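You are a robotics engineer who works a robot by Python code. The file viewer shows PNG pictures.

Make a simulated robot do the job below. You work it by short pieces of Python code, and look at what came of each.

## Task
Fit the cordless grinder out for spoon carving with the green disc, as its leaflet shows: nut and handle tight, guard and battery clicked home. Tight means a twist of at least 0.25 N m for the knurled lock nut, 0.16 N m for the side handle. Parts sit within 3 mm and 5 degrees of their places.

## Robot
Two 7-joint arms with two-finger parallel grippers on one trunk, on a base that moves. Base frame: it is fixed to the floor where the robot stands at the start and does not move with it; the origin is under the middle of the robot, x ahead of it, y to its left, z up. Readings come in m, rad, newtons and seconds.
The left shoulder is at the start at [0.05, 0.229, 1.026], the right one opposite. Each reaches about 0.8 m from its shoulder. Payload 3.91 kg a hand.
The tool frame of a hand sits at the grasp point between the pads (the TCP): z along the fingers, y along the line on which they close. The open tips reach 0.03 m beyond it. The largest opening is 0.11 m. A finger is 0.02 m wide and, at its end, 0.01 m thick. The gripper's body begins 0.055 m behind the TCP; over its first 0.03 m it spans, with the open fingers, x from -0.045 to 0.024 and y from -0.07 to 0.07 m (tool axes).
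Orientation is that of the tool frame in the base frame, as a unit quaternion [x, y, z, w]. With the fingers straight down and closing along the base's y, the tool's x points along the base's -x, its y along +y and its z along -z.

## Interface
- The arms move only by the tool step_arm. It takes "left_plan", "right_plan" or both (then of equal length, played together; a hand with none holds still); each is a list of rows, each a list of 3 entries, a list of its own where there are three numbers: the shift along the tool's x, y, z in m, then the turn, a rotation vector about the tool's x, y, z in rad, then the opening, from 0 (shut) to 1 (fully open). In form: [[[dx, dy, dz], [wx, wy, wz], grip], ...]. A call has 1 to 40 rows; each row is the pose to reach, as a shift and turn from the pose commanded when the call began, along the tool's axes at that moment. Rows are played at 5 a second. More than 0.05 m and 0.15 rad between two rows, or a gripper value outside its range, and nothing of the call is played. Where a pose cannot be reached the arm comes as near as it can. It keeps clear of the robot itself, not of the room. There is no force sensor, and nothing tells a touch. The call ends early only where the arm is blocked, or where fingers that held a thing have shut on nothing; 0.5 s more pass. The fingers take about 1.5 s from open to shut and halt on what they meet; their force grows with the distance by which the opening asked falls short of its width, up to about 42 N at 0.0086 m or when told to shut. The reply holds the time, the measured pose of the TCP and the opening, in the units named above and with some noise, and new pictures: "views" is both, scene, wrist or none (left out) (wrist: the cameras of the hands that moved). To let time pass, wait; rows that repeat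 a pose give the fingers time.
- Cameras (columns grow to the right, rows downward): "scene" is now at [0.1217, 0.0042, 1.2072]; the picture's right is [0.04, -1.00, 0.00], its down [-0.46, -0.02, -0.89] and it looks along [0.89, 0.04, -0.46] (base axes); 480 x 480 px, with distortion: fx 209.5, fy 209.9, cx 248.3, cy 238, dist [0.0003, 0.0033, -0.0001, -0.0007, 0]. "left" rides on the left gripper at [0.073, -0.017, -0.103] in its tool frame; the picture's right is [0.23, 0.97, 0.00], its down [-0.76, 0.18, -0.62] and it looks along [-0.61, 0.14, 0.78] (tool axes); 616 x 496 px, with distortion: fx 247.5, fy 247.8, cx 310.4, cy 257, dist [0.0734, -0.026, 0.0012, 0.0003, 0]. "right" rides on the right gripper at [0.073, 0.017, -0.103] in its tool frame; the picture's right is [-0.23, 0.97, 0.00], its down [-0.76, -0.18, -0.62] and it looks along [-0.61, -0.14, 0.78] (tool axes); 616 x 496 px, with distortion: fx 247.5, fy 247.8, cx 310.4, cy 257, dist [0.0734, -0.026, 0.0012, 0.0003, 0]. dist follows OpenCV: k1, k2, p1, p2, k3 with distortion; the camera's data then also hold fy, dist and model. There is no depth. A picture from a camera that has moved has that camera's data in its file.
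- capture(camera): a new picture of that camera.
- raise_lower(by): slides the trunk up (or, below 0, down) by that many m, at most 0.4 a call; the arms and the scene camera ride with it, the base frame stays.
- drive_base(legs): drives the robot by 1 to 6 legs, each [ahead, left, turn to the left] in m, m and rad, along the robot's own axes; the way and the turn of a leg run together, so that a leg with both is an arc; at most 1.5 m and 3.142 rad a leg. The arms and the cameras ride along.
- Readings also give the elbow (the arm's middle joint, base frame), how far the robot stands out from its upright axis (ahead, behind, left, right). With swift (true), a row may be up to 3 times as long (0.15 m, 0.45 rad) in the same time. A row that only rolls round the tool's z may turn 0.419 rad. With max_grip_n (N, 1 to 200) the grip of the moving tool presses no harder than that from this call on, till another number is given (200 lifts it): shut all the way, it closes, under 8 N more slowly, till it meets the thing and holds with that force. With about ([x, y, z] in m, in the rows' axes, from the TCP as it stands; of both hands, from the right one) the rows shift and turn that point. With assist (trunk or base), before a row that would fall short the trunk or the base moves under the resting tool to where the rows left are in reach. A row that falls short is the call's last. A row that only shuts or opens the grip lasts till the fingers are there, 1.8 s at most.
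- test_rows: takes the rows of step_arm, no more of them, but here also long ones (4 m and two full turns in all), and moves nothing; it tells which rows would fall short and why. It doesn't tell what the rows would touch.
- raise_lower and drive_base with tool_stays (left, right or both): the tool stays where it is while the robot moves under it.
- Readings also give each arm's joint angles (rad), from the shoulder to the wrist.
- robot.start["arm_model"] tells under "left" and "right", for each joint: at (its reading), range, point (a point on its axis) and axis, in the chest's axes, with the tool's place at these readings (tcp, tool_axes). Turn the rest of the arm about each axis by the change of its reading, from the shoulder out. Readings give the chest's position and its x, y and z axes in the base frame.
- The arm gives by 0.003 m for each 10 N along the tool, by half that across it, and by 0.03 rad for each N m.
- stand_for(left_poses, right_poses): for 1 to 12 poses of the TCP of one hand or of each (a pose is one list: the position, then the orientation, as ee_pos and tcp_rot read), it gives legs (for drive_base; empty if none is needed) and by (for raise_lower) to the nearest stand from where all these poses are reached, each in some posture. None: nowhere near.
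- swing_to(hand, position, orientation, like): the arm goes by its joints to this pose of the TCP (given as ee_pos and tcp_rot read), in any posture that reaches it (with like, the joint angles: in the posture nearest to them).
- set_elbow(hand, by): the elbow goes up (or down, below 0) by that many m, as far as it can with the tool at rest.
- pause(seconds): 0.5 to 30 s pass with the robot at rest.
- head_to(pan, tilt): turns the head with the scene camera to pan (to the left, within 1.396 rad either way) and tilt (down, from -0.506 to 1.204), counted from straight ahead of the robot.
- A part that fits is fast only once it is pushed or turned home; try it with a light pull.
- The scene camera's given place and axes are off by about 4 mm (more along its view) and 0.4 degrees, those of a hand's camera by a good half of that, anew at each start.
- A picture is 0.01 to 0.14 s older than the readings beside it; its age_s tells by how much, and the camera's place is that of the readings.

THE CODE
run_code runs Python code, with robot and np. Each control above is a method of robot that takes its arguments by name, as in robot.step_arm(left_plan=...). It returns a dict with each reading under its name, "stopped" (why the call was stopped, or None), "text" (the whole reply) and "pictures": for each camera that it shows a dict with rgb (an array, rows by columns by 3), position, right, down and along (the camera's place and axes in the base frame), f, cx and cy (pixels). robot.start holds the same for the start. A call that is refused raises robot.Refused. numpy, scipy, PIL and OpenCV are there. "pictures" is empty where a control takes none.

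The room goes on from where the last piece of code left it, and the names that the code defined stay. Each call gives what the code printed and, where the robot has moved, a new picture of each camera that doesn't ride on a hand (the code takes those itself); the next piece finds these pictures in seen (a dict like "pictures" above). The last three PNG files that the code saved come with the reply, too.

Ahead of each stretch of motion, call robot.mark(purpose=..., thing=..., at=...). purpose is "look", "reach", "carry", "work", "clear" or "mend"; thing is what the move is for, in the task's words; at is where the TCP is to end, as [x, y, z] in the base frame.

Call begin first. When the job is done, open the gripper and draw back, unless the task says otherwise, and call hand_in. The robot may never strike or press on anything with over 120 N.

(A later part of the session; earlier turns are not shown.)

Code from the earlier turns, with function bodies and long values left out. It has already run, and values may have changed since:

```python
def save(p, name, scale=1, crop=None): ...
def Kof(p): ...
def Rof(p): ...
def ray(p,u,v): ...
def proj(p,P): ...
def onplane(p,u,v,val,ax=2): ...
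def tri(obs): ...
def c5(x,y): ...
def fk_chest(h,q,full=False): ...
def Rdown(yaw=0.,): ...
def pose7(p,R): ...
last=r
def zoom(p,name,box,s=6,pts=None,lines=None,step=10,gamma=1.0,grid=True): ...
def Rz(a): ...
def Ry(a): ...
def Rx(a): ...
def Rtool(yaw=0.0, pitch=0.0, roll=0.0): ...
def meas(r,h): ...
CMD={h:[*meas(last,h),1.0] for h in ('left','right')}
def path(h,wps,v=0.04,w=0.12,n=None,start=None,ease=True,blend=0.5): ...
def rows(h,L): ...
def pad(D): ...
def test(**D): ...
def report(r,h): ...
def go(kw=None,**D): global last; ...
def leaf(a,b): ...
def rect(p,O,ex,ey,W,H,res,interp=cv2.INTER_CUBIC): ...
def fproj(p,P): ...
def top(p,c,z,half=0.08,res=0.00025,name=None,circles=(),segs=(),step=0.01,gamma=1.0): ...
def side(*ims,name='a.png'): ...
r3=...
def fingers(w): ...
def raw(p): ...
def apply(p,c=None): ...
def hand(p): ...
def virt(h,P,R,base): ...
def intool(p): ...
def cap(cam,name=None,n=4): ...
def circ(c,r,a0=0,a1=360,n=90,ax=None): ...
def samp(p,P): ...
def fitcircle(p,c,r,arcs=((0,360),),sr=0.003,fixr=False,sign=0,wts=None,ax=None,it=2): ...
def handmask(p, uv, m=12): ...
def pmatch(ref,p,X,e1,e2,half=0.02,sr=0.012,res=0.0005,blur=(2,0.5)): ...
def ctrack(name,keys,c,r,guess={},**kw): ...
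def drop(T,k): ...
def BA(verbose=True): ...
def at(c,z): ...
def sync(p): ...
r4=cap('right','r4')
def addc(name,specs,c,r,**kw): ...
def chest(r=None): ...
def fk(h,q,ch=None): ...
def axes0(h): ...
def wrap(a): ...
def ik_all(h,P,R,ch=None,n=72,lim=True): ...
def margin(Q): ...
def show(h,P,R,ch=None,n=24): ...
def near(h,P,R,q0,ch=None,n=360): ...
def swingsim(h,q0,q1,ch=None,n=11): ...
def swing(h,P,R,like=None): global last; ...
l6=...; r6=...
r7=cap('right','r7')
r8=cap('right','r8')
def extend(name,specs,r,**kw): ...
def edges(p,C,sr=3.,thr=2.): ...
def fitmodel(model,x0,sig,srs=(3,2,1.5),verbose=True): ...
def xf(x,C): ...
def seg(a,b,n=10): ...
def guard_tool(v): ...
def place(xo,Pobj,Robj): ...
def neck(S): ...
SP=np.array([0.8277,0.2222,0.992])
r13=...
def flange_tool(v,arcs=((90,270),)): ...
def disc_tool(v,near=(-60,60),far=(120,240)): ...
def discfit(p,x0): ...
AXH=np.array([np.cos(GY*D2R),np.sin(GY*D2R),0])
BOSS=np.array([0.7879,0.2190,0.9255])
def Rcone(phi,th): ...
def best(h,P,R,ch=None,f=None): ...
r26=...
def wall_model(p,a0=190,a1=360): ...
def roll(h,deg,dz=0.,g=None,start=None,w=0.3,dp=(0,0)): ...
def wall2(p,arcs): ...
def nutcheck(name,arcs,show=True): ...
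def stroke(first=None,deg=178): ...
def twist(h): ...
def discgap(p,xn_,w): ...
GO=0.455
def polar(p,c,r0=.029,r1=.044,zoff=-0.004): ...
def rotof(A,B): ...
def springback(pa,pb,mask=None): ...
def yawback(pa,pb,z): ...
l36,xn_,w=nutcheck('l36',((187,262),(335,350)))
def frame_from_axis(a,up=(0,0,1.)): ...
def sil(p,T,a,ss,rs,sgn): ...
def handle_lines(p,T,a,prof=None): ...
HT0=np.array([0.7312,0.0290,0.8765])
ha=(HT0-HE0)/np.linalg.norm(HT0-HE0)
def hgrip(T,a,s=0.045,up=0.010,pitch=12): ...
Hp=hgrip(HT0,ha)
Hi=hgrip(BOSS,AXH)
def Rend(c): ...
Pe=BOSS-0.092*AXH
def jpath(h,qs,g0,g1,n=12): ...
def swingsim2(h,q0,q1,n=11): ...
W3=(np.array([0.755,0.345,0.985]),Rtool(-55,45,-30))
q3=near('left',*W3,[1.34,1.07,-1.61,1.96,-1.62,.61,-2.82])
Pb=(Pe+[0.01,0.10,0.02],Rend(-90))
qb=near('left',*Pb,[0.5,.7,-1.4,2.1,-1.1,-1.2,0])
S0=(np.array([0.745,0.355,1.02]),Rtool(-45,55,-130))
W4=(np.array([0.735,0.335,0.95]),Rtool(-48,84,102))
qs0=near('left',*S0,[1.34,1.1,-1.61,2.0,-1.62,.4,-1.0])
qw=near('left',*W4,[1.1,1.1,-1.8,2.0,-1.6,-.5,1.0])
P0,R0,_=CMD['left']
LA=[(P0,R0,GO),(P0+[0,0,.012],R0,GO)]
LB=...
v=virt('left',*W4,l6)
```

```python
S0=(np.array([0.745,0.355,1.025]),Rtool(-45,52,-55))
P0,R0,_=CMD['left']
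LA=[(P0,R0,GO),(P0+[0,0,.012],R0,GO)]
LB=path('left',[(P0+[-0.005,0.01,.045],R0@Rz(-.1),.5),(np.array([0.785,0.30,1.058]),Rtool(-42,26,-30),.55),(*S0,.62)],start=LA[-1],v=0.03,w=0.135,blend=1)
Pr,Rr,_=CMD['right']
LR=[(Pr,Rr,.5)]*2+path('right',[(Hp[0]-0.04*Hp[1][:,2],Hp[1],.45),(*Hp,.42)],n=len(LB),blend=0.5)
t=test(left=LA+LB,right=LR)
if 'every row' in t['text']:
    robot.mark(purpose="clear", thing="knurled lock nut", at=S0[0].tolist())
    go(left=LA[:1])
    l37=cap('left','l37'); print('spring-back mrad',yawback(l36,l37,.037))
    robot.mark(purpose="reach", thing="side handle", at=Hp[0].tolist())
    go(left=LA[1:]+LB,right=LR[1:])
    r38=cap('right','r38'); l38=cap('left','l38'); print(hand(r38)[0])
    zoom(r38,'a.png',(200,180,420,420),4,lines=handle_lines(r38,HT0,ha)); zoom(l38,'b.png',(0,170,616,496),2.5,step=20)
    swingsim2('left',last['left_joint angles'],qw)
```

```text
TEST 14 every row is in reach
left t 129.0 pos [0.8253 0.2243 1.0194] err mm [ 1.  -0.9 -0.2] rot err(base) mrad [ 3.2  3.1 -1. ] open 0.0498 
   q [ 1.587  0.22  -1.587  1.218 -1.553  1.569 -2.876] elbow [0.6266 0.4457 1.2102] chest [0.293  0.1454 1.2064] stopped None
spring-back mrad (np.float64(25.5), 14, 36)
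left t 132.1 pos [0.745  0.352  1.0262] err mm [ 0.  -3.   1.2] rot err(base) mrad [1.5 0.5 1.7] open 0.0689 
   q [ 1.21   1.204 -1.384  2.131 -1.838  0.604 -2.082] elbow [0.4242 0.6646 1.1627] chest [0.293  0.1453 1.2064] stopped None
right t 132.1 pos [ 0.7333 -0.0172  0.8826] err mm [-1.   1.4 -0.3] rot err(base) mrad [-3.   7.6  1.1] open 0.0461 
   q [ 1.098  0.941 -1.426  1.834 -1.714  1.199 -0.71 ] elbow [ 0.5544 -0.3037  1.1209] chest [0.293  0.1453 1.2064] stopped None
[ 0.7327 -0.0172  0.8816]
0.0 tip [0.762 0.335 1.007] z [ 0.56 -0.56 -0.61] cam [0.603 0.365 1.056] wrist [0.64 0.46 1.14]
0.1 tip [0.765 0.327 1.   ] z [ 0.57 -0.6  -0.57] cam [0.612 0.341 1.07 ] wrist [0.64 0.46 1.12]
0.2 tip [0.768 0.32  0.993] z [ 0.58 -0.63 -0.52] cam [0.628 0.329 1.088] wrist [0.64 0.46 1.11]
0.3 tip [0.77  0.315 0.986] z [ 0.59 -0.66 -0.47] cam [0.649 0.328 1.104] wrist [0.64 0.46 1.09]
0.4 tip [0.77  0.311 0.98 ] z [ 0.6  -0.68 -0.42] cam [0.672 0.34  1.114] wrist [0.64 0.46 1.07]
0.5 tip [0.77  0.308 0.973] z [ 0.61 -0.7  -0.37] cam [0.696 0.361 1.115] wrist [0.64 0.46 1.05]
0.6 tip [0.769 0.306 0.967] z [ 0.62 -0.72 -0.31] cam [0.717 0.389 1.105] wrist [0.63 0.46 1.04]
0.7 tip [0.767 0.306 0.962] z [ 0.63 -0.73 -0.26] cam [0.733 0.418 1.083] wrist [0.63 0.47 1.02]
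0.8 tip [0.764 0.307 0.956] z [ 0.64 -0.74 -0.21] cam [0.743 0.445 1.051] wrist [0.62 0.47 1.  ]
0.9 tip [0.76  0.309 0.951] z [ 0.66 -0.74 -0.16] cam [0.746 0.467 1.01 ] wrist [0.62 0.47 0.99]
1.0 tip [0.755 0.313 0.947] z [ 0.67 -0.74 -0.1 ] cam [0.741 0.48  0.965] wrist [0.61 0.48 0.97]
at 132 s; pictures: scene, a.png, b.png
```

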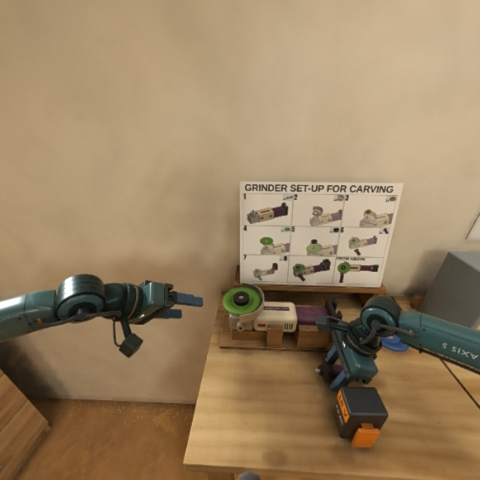

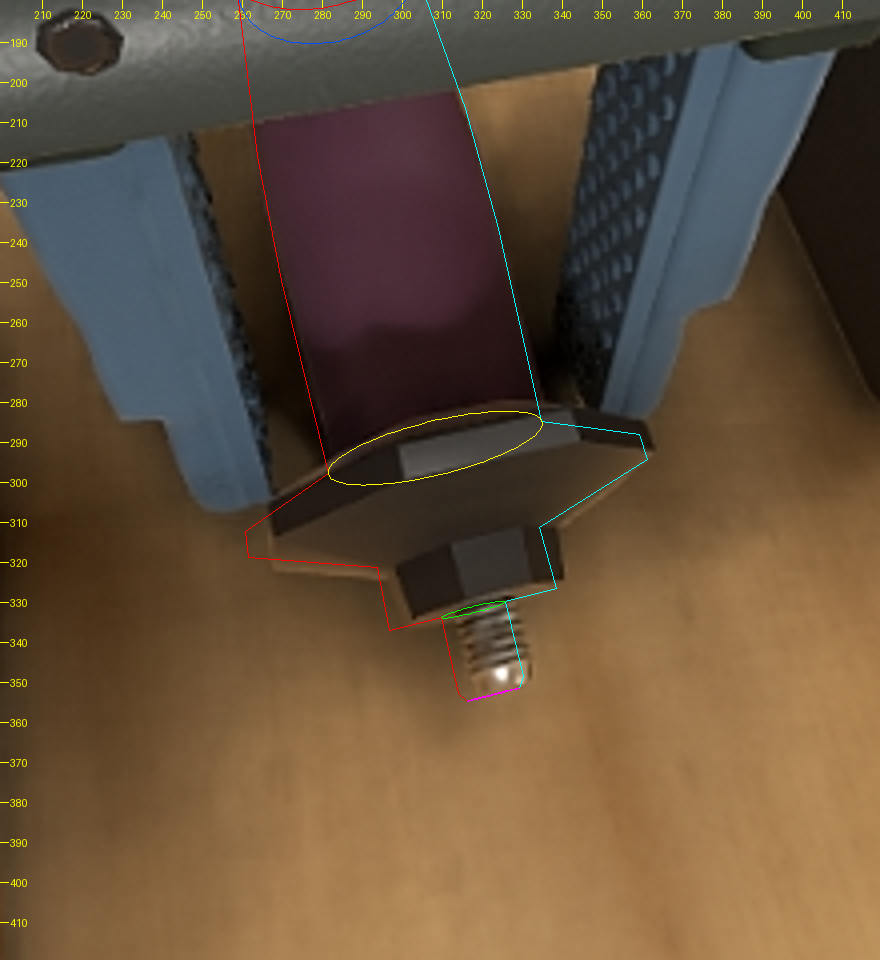

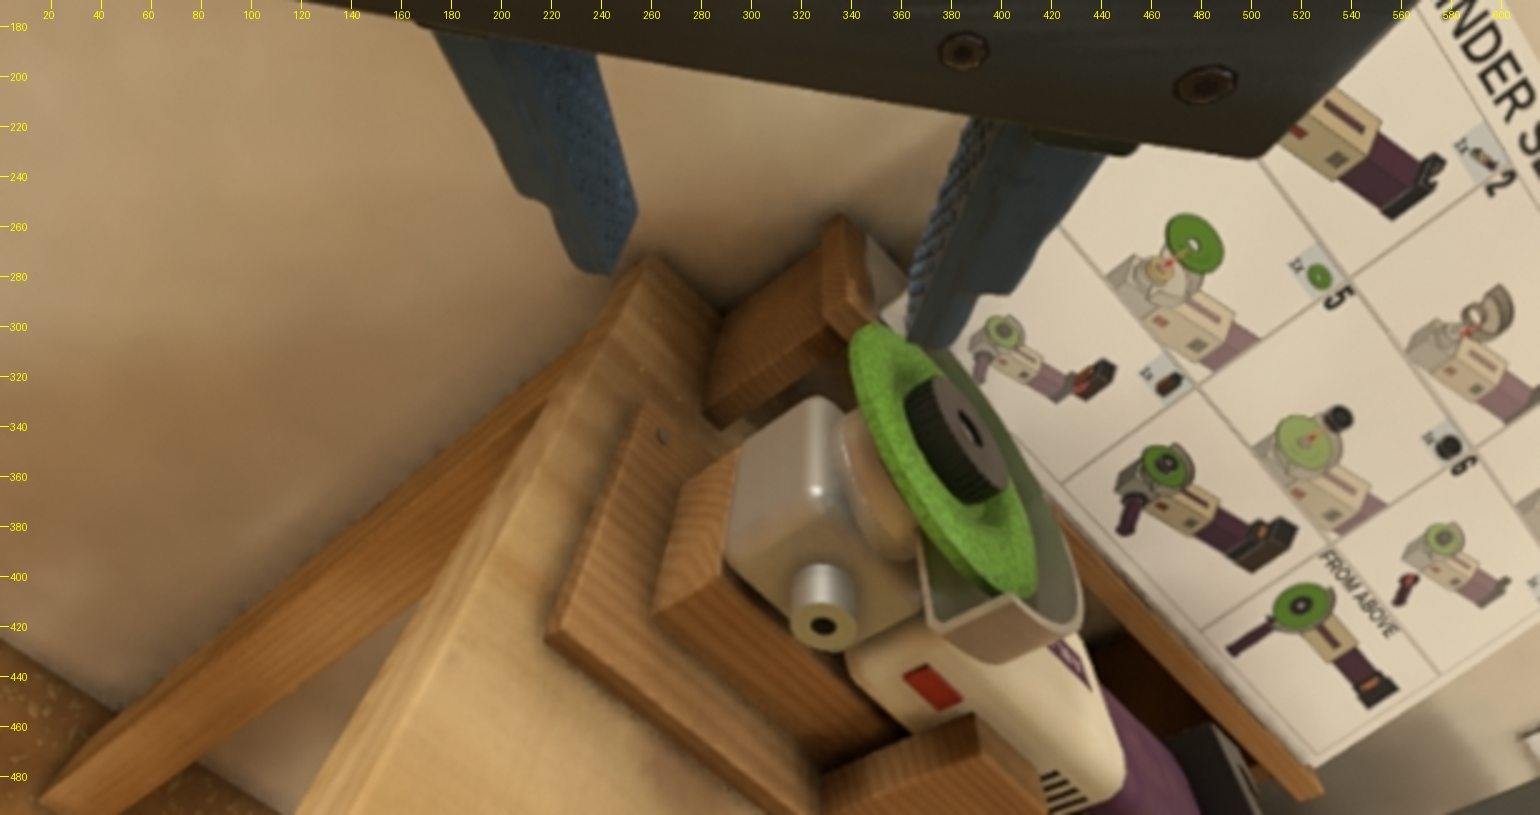

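```python
robot.mark(purpose="reach", thing="side handle", at=W4[0].tolist())
swing('left',*W4,qw)
Pr,Rr,_=CMD['right']; Pg=Pr-0.002*ha-0.0006*Rr[:,1]
go(dict(max_grip_n=30),right=[(Pg,Rr,.36),(Pg,Rr,0.0)])
r39=cap('right','r39'); l39=cap('left','l39'); print(hand(r39)[0])
zoom(r39,'a.png',(200,180,420,420),4,lines=handle_lines(r39,HT0,ha)); zoom(l39,'b.png',(150,170,480,420),4,step=20,lines=handle_lines(l39,BOSS,AXH))
test(left=[(Pe+[0,0.06,0],Rend(-90),.6),(Pe,Rend(-90),.5),(Pe,Rend(-115),.3)]+[(Pe,Rend(c),.3) for c in (-60,0,45,60,75,90,115)])
```

```text
left t 136.4 pos [0.735  0.3351 0.9484] err mm [ 0.   0.1 -1.6] rot err(base) mrad [-0.  -2.6  1.4] open 0.0689 
   q [ 1.194  1.117 -1.944  1.925 -1.892 -0.485  1.236] elbow [0.4441 0.6556 1.1416] chest [0.2929 0.1451 1.2046] stopped None
right t 137.7 pos [ 0.7334 -0.0199  0.8823] err mm [-0.5  0.7 -0.5] rot err(base) mrad [-1.4  3.5  0.5] open 0.0271 
   q [ 1.108  0.951 -1.435  1.84  -1.709  1.196 -0.712] elbow [ 0.5586 -0.3075  1.1189] chest [0.2929 0.1451 1.2045] stopped None
[ 0.7326 -0.019   0.8828]
TEST 10 every row is in reach
at 138 s; pictures: scene, a.png, b.png
```

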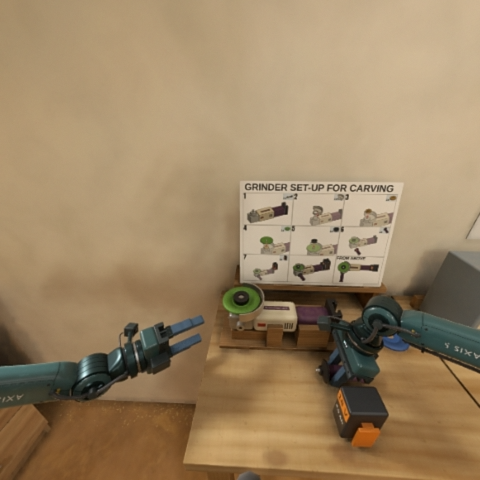

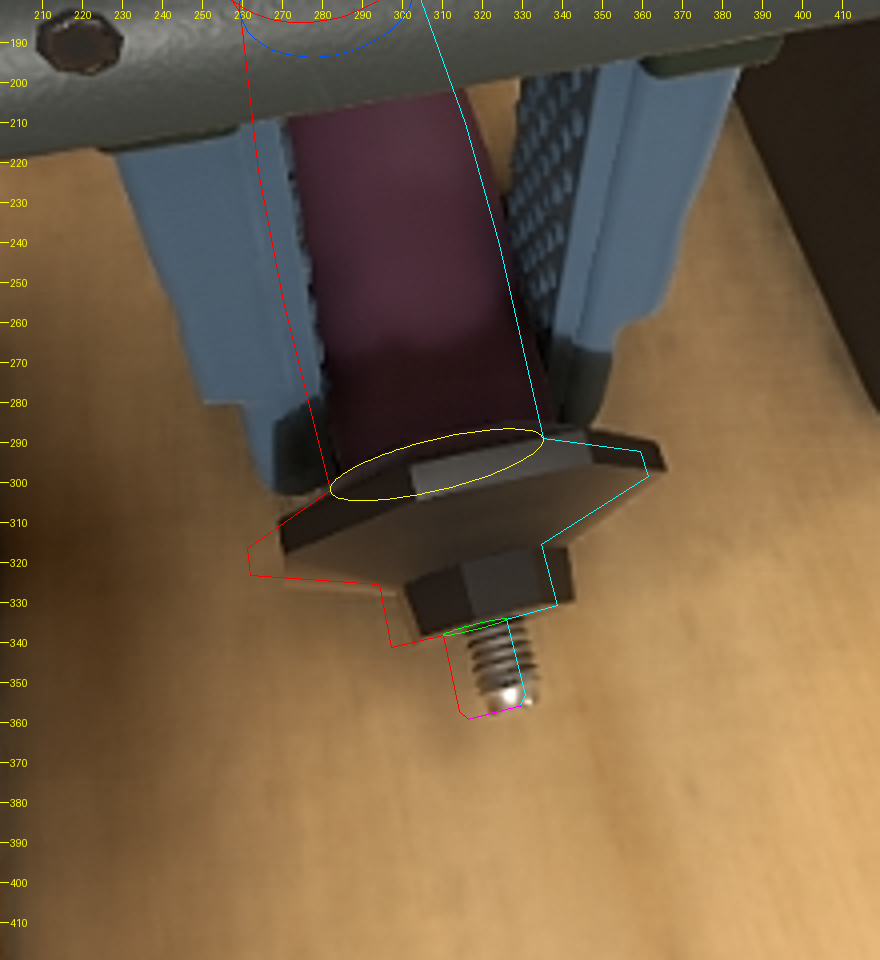

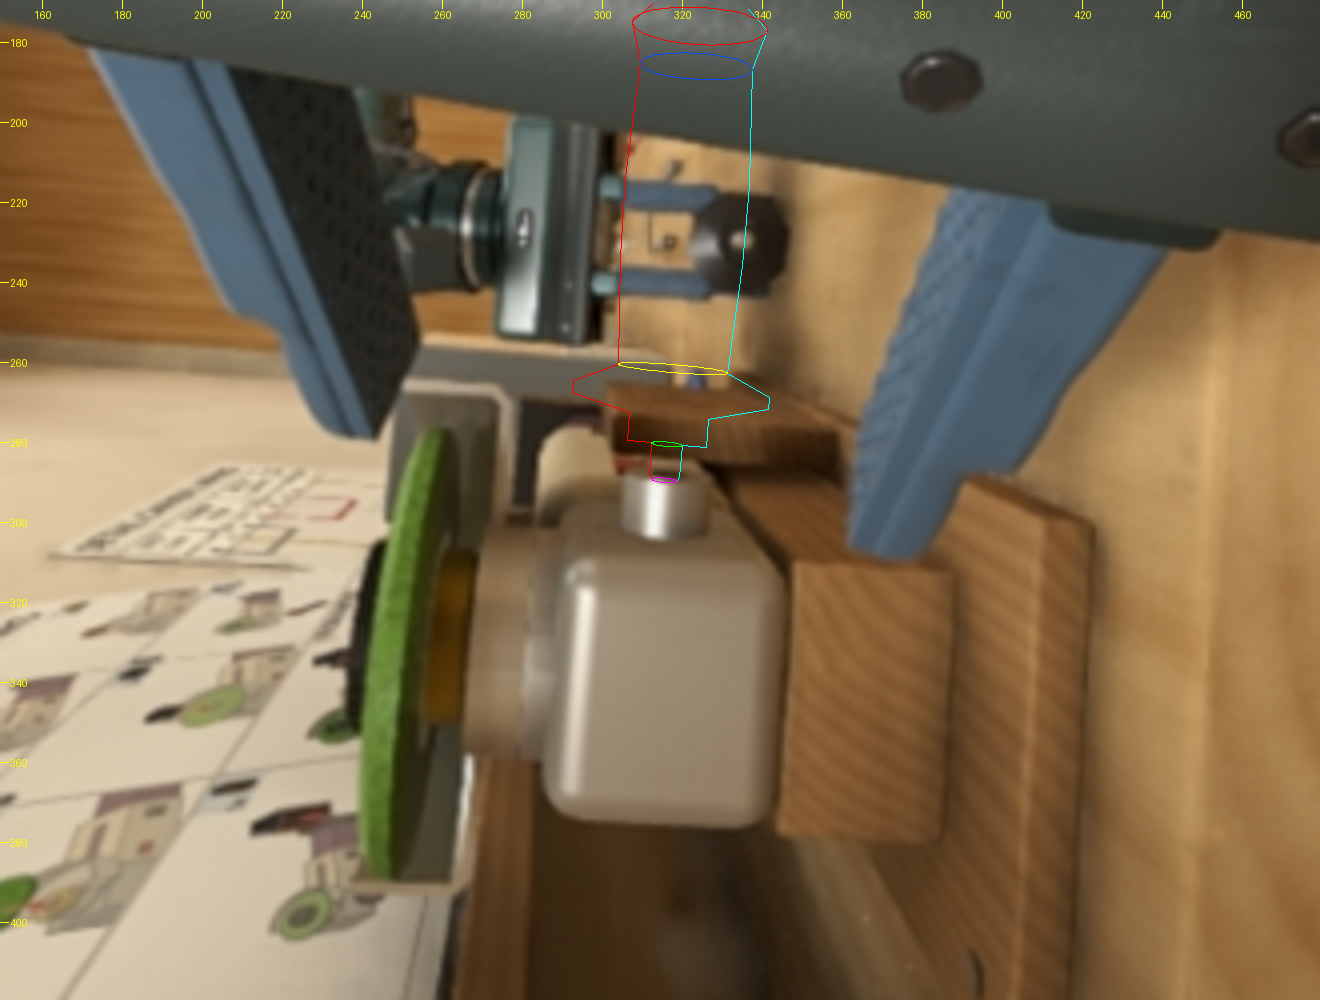

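```python
Pr,Rr,_=CMD['right']
Hq=hgrip(BOSS-0.028*AXH,AXH,s=0.0465)
L=path('right',[(Pr+[0.002,0,0.045],Rr),(np.array([0.722,0.04,0.975]),Rtool(72,13,180)),(np.array([0.703,0.16,0.955]),Rtool(22,12,180)),Hq],v=0.03,w=0.13,blend=1)
t=test(right=L)
if 'every row' in t['text']:
    robot.mark(purpose="carry", thing="side handle", at=Hi[0].tolist())
    go(right=L)
    r40=cap('right','r40'); l40=cap('left','l40'); s40=cap('scene','s40'); print(hand(r40)[0])
    T=BOSS-0.028*AXH; _,b1,b2=frame_from_axis(AXH)
    bossl=[circ(BOSS,.011,ax=(b1,b2)),circ(BOSS,.004,ax=(b1,b2)),circ(BOSS+.012*AXH,.011,ax=(b1,b2))]
    side(zoom(r40,None,(220,190,460,496),3.5,lines=handle_lines(r40,T,AXH)+bossl),zoom(l40,None,(250,185,380,330),7,lines=handle_lines(l40,T,AXH)+bossl))
```

```text
TEST 16 every row is in reach
right t 141.3 pos [0.7124 0.2136 0.9337] err mm [ 0.8  0.9 -1.6] rot err(base) mrad [1.  3.  1.7] open 0.0271 
   q [ 1.204  0.168 -1.443  1.693 -2.129  1.651  1.456] elbow [ 0.6525 -0.0886  1.0961] chest [0.2933 0.1444 1.2057] stopped None
[0.7117 0.2126 0.9323]
at 141 s; pictures: scene, a.png
```

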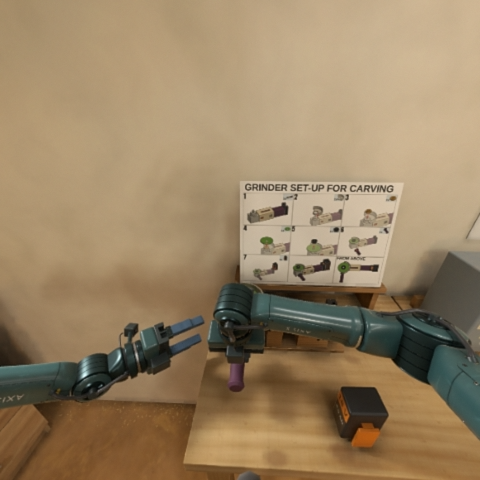

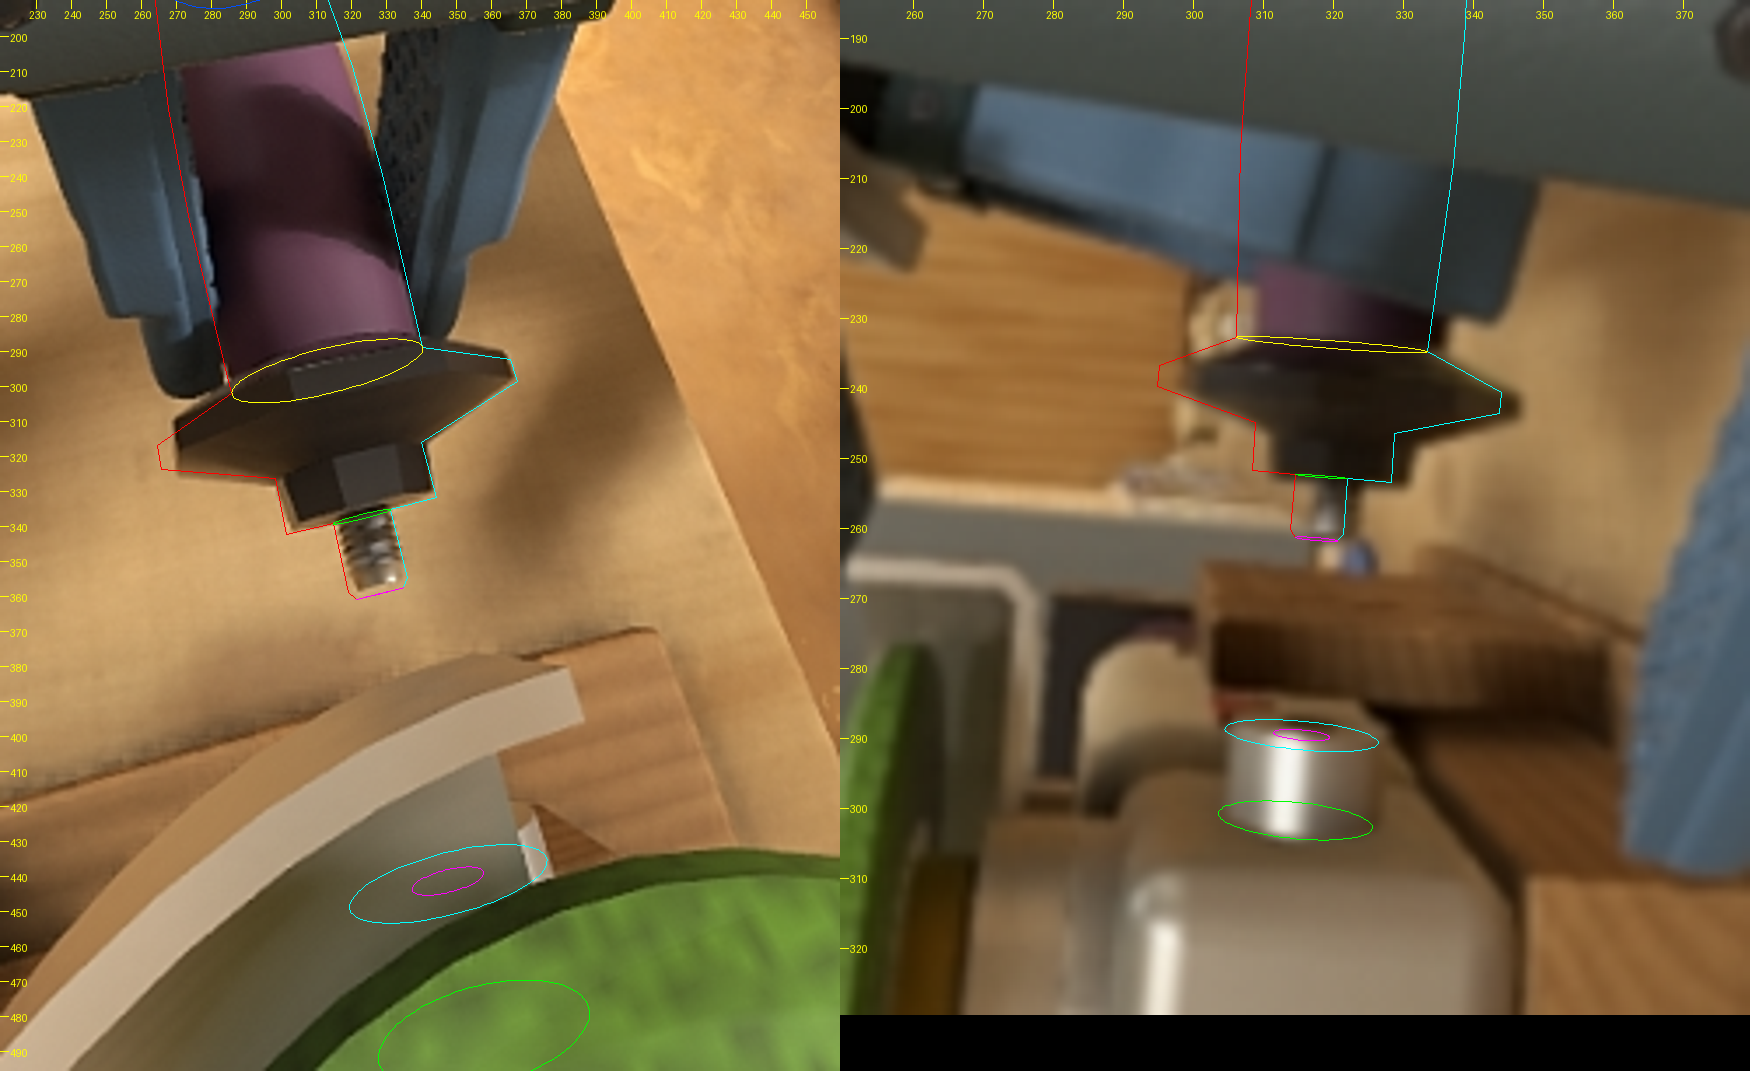

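```python
def cyl(p,T,a,s0,s1,r,n=8):
    ss=np.linspace(s0,s1,n); return [(p,sil(p,T,a,ss,np.full(n,r),g)) for g in (1,-1)]
def vert(p,T,s0,s1,r,z0): return np.round(1000*fitmodel(lambda x:cyl(p,T+[0,0,x[0]],AXH,s0,s1,x[1]),[z0,r],[.003,.002],srs=(2,1.5),verbose=False),2)
print('boss',vert(l40,BOSS,-.010,-.002,.011,-.0007),'neck',vert(l40,T,.0105,.0145,.01,-.0025),'stud',vert(l40,T,.003,.008,.0037,-.002),'grip',vert(l40,T,.029,.032,.0138,-.0025))
side(zoom(l40,None,(290,215,355,312),9,gamma=.7),zoom(r40,None,(345,400,400,455),12,lines=[sil(r40,BOSS,AXH,np.array([0,-.012]),np.array([.011,.011]),g) for g in (1,-1)]),zoom(s40,None,(215,350,260,400),10,lines=handle_lines(s40,T+[0,0,-.002],AXH)))
print(onplane(r40,381.5,380,.994),onplane(r40,386,395.5,.994), 'expected',at(SP,.994)-.0607*AXH,at(SP,.994)-.058*AXH)
```

```text
boss [-1.11 11.03] neck [-2.61 10.5 ] stud [-2.67  3.4 ] grip [-2.61 13.95]
[0.7651 0.2175 0.994 ] [0.7675 0.2177 0.994 ] expected [0.7672 0.2172 0.994 ] [0.7699 0.2174 0.994 ]
at 141 s; pictures: a.png
```

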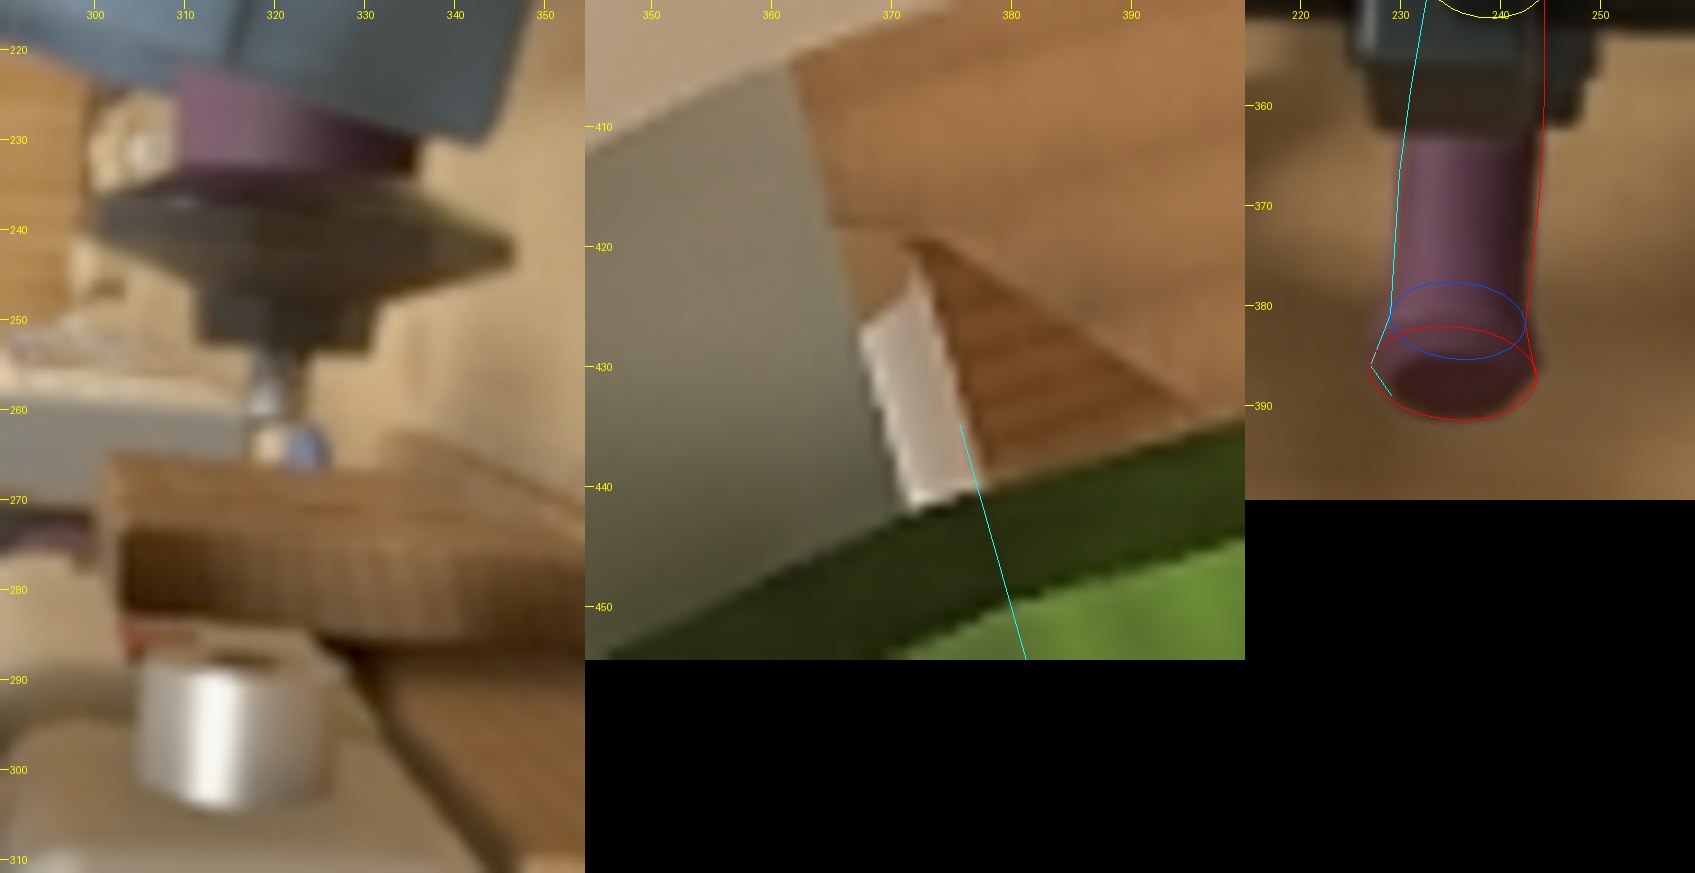

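```python
Pr,Rr,_=CMD['right']
go(right=path('right',[(Pr+0.012*AXH+[0,0.0002,0.0015],Rr),(Pr+0.024*AXH+[0,0.0002,0.0015],Rr)],v=0.008))
def hcheck(n,d):
    r=cap('right','r%d'%n); l=cap('left','l%d'%n); T=BOSS-d*AXH; print('hand',hand(r)[0])
    print('boss',vert(l,BOSS,-.010,-.002,.011,-.001),'neck',vert(l,T,.0115,.0145,.0105,-.001),'grip',vert(l,T,.030,.032,.0138,-.001))
    side(zoom(r,None,(270,230,420,380),5),zoom(l,None,(280,235,355,312),10,gamma=.7)); return r,l
r41,l41=hcheck(41,.004)
```

```text
right t 142.7 pos [0.7366 0.2154 0.9363] err mm [ 1.1  0.6 -0.5] rot err(base) mrad [0.6 3.  5.7] open 0.0271 
   q [ 1.22   0.155 -1.431  1.606 -2.117  1.621  1.384] elbow [ 0.6564 -0.0851  1.1019] chest [0.2933 0.1442 1.2057] stopped None
hand [0.7349 0.2149 0.9347]
boss [-0.35 10.34] neck [-1.91 10.01] grip [-1.12 13.96]
at 143 s; pictures: scene, a.png
```

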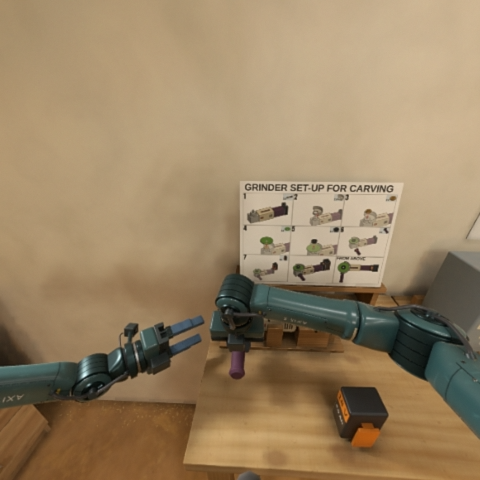

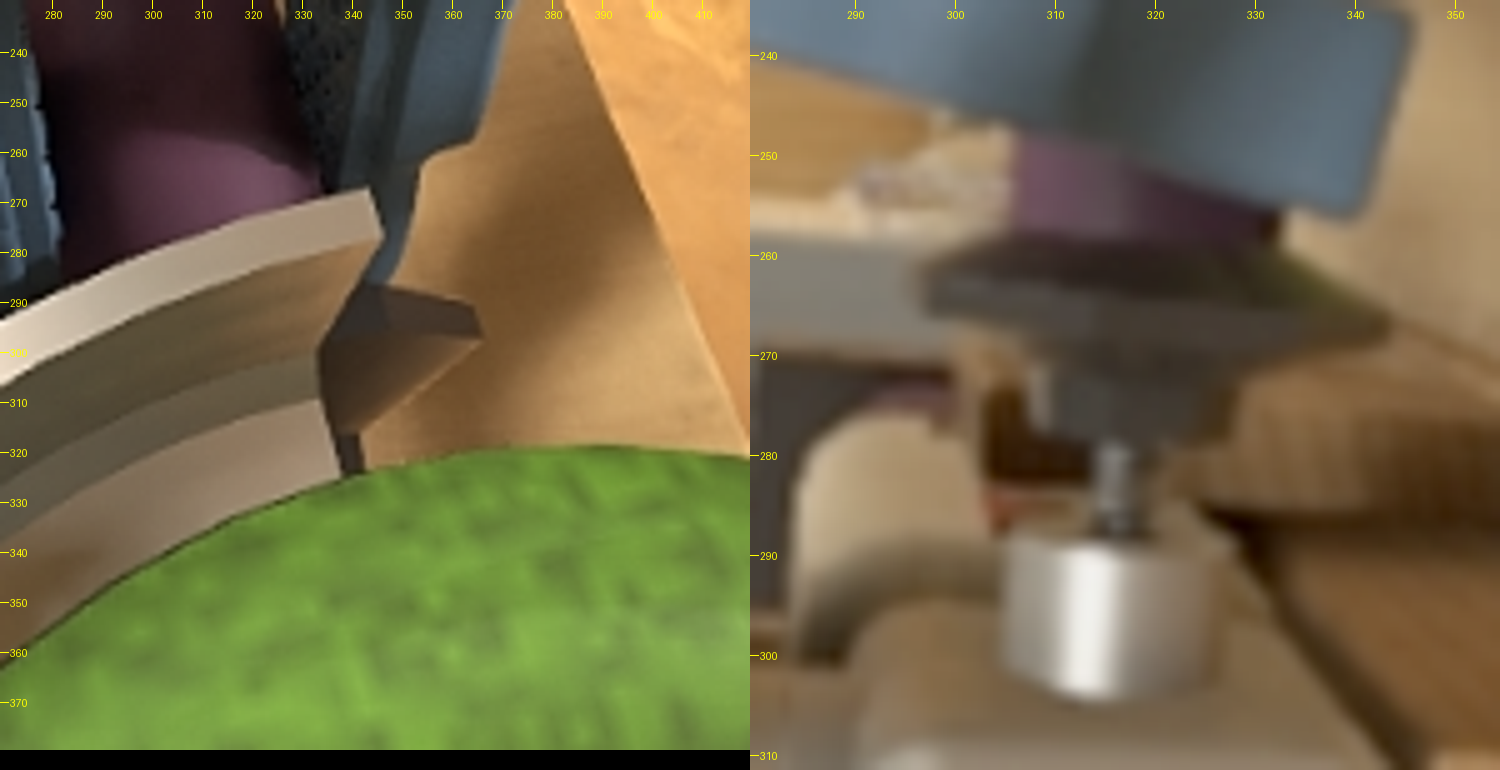

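```python
Pr,Rr,_=CMD['right']
go(right=path('right',[(Pr+0.0045*AXH,Rr)],n=3))
r42,l42=hcheck(42,.000)
```

```text
right t 143.9 pos [0.7406 0.2147 0.9356] err mm [ 0.6 -0.5 -1.2] rot err(base) mrad [-0.9  2.9  1.5] open 0.0271 
   q [ 1.225  0.15  -1.431  1.587 -2.117  1.62   1.377] elbow [ 0.6539 -0.0831  1.1025] chest [0.2934 0.1441 1.2056] stopped None
hand [0.7397 0.2153 0.9351]
boss [-0.73 10.65] neck [-1.57 10.42] grip [-0.98 13.81]
at 144 s; pictures: scene, a.png
```

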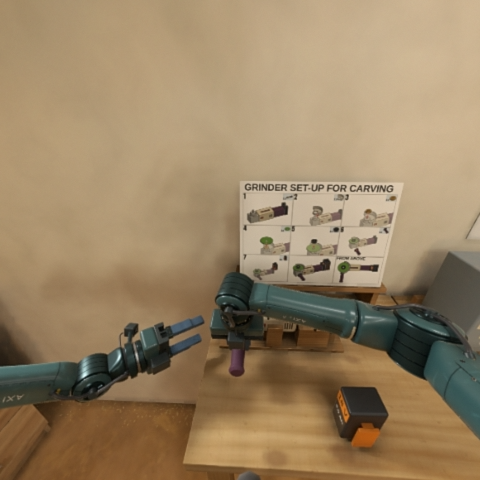

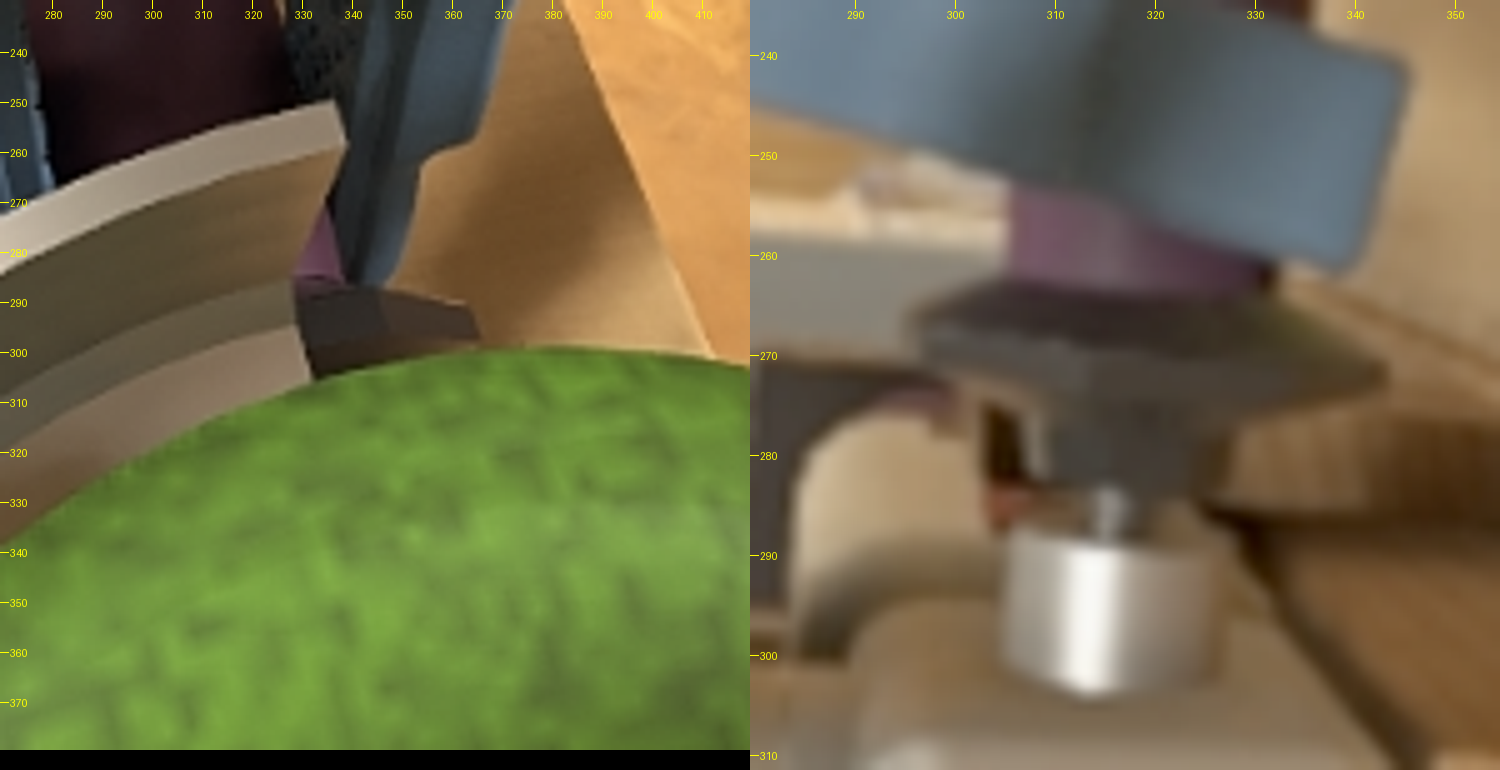

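```python
Pr,Rr,_=CMD['right']
go(right=path('right',[(Pr+0.002*AXH,Rr)],n=2))
r43,l43=hcheck(43,-.002)
s43=cap('scene','s43')
T=BOSS+0.003*AXH+[0,0,-0.001]
side(zoom(l43,None,(270,185,370,312),7,lines=handle_lines(l43,T,AXH)),zoom(s43,None,(215,335,260,385),10,lines=handle_lines(s43,T,AXH)),name='b.png')
```

```text
right t 144.4 pos [0.741  0.215  0.9357] err mm [-1.  -0.4 -1.1] rot err(base) mrad [-2.7  2.8 -0.7] open 0.0271 
   q [ 1.225  0.148 -1.429  1.581 -2.115  1.62   1.377] elbow [ 0.6539 -0.0831  1.1025] chest [0.2931 0.1442 1.2057] stopped None
hand [0.7401 0.2155 0.9351]
boss [-1.05 10.98] neck [-1.05 10.69] grip [-0.91 13.89]
at 144 s; pictures: scene, a.png, b.png
```

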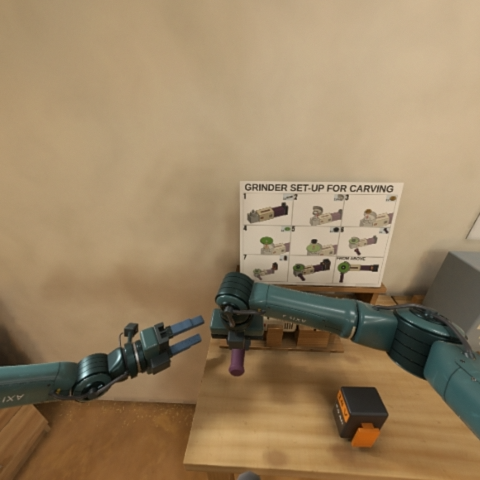

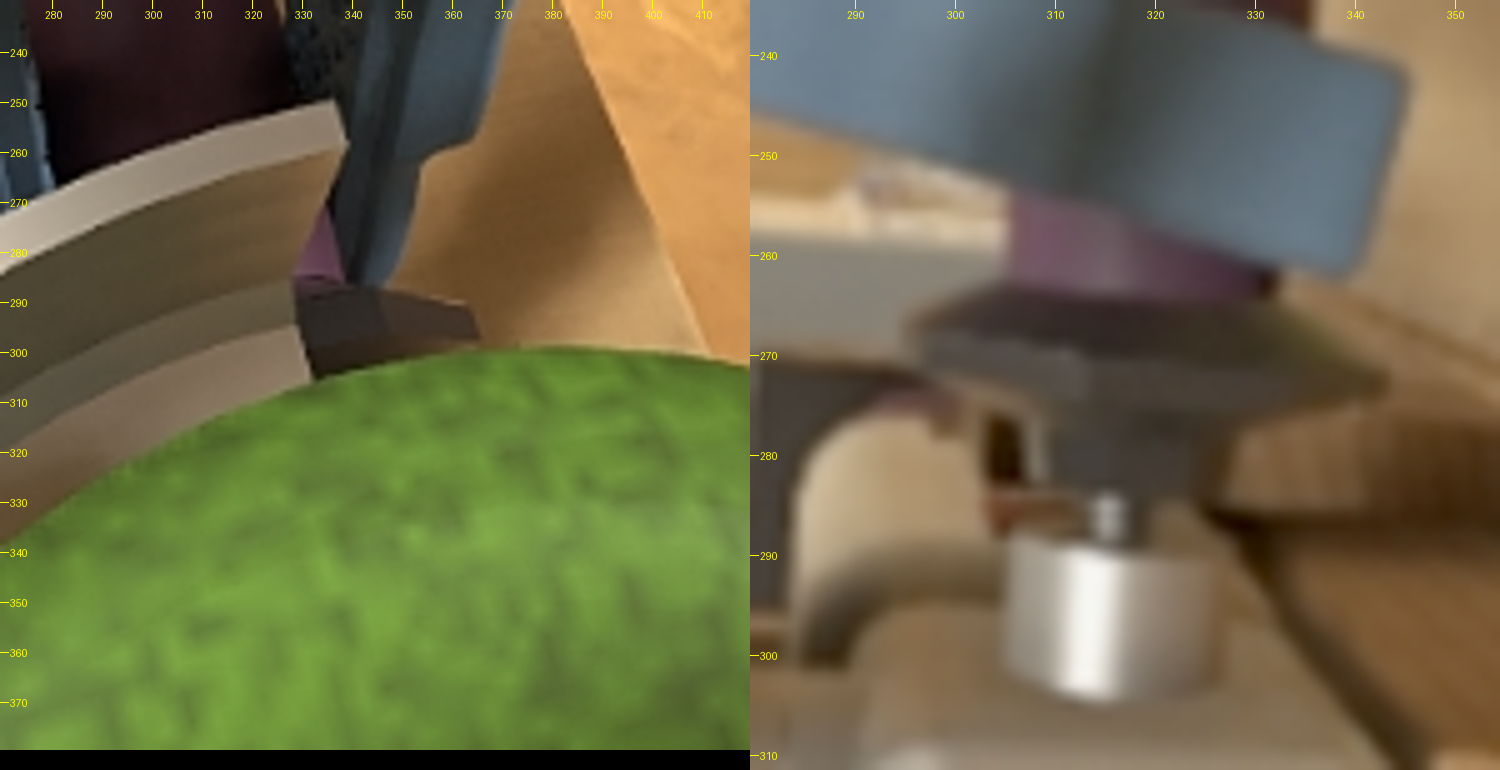

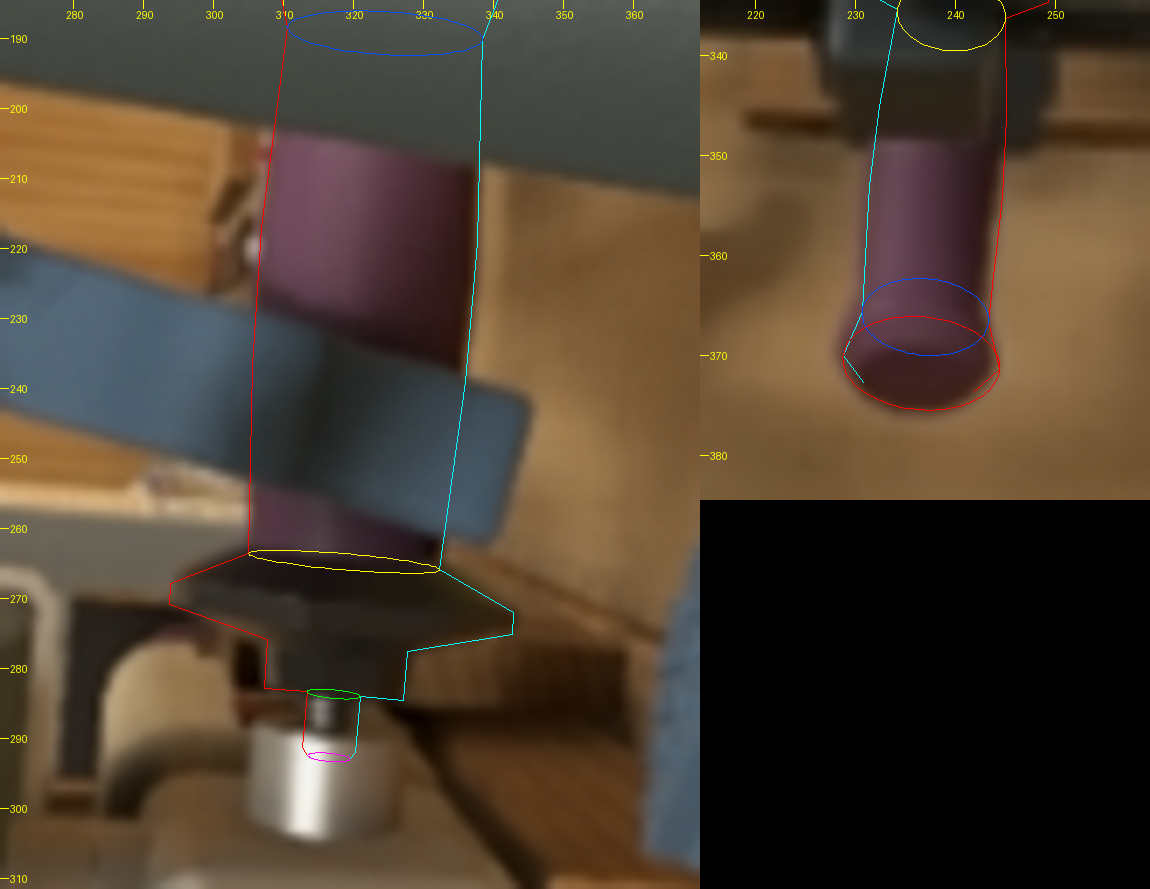

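```python
Pe=T-0.104*AXH
L=path('left',[(Pe+[0.004,0.065,0.004],Rend(-92),.5),(Pe+[-0.002,0.025,0],Rend(-95),.48),(Pe,Rend(-100),.46)],v=0.022,w=0.13,blend=0.7)
t=test(left=L)
if 'every row' in t['text']:
    robot.mark(purpose="reach", thing="side handle", at=Pe.tolist())
    go(left=L)
    l44=cap('left','l44'); s44=cap('scene','s44'); r44=cap('right','r44'); print(hand(l44)[0], np.array(last['right_ee_pos']))
    side(zoom(l44,None,(200,190,420,420),4,lines=handle_lines(l44,T,AXH)),zoom(s44,None,(160,330,310,480),6))
```

```text
TEST 13 every row is in reach
left t 147.4 pos [0.6876 0.2102 0.9259] err mm [ 0.4 -0.4  1.4] rot err(base) mrad [ 4.4 -2.5  1.6] open 0.0511 
   q [ 0.574  0.401 -1.632  1.944 -1.021 -1.613  0.223] elbow [0.472  0.4898 0.9572] chest [0.2923 0.1452 1.2053] stopped None
[0.6883 0.2117 0.9246] [0.741  0.215  0.9356]
at 147 s; pictures: scene, a.png
```

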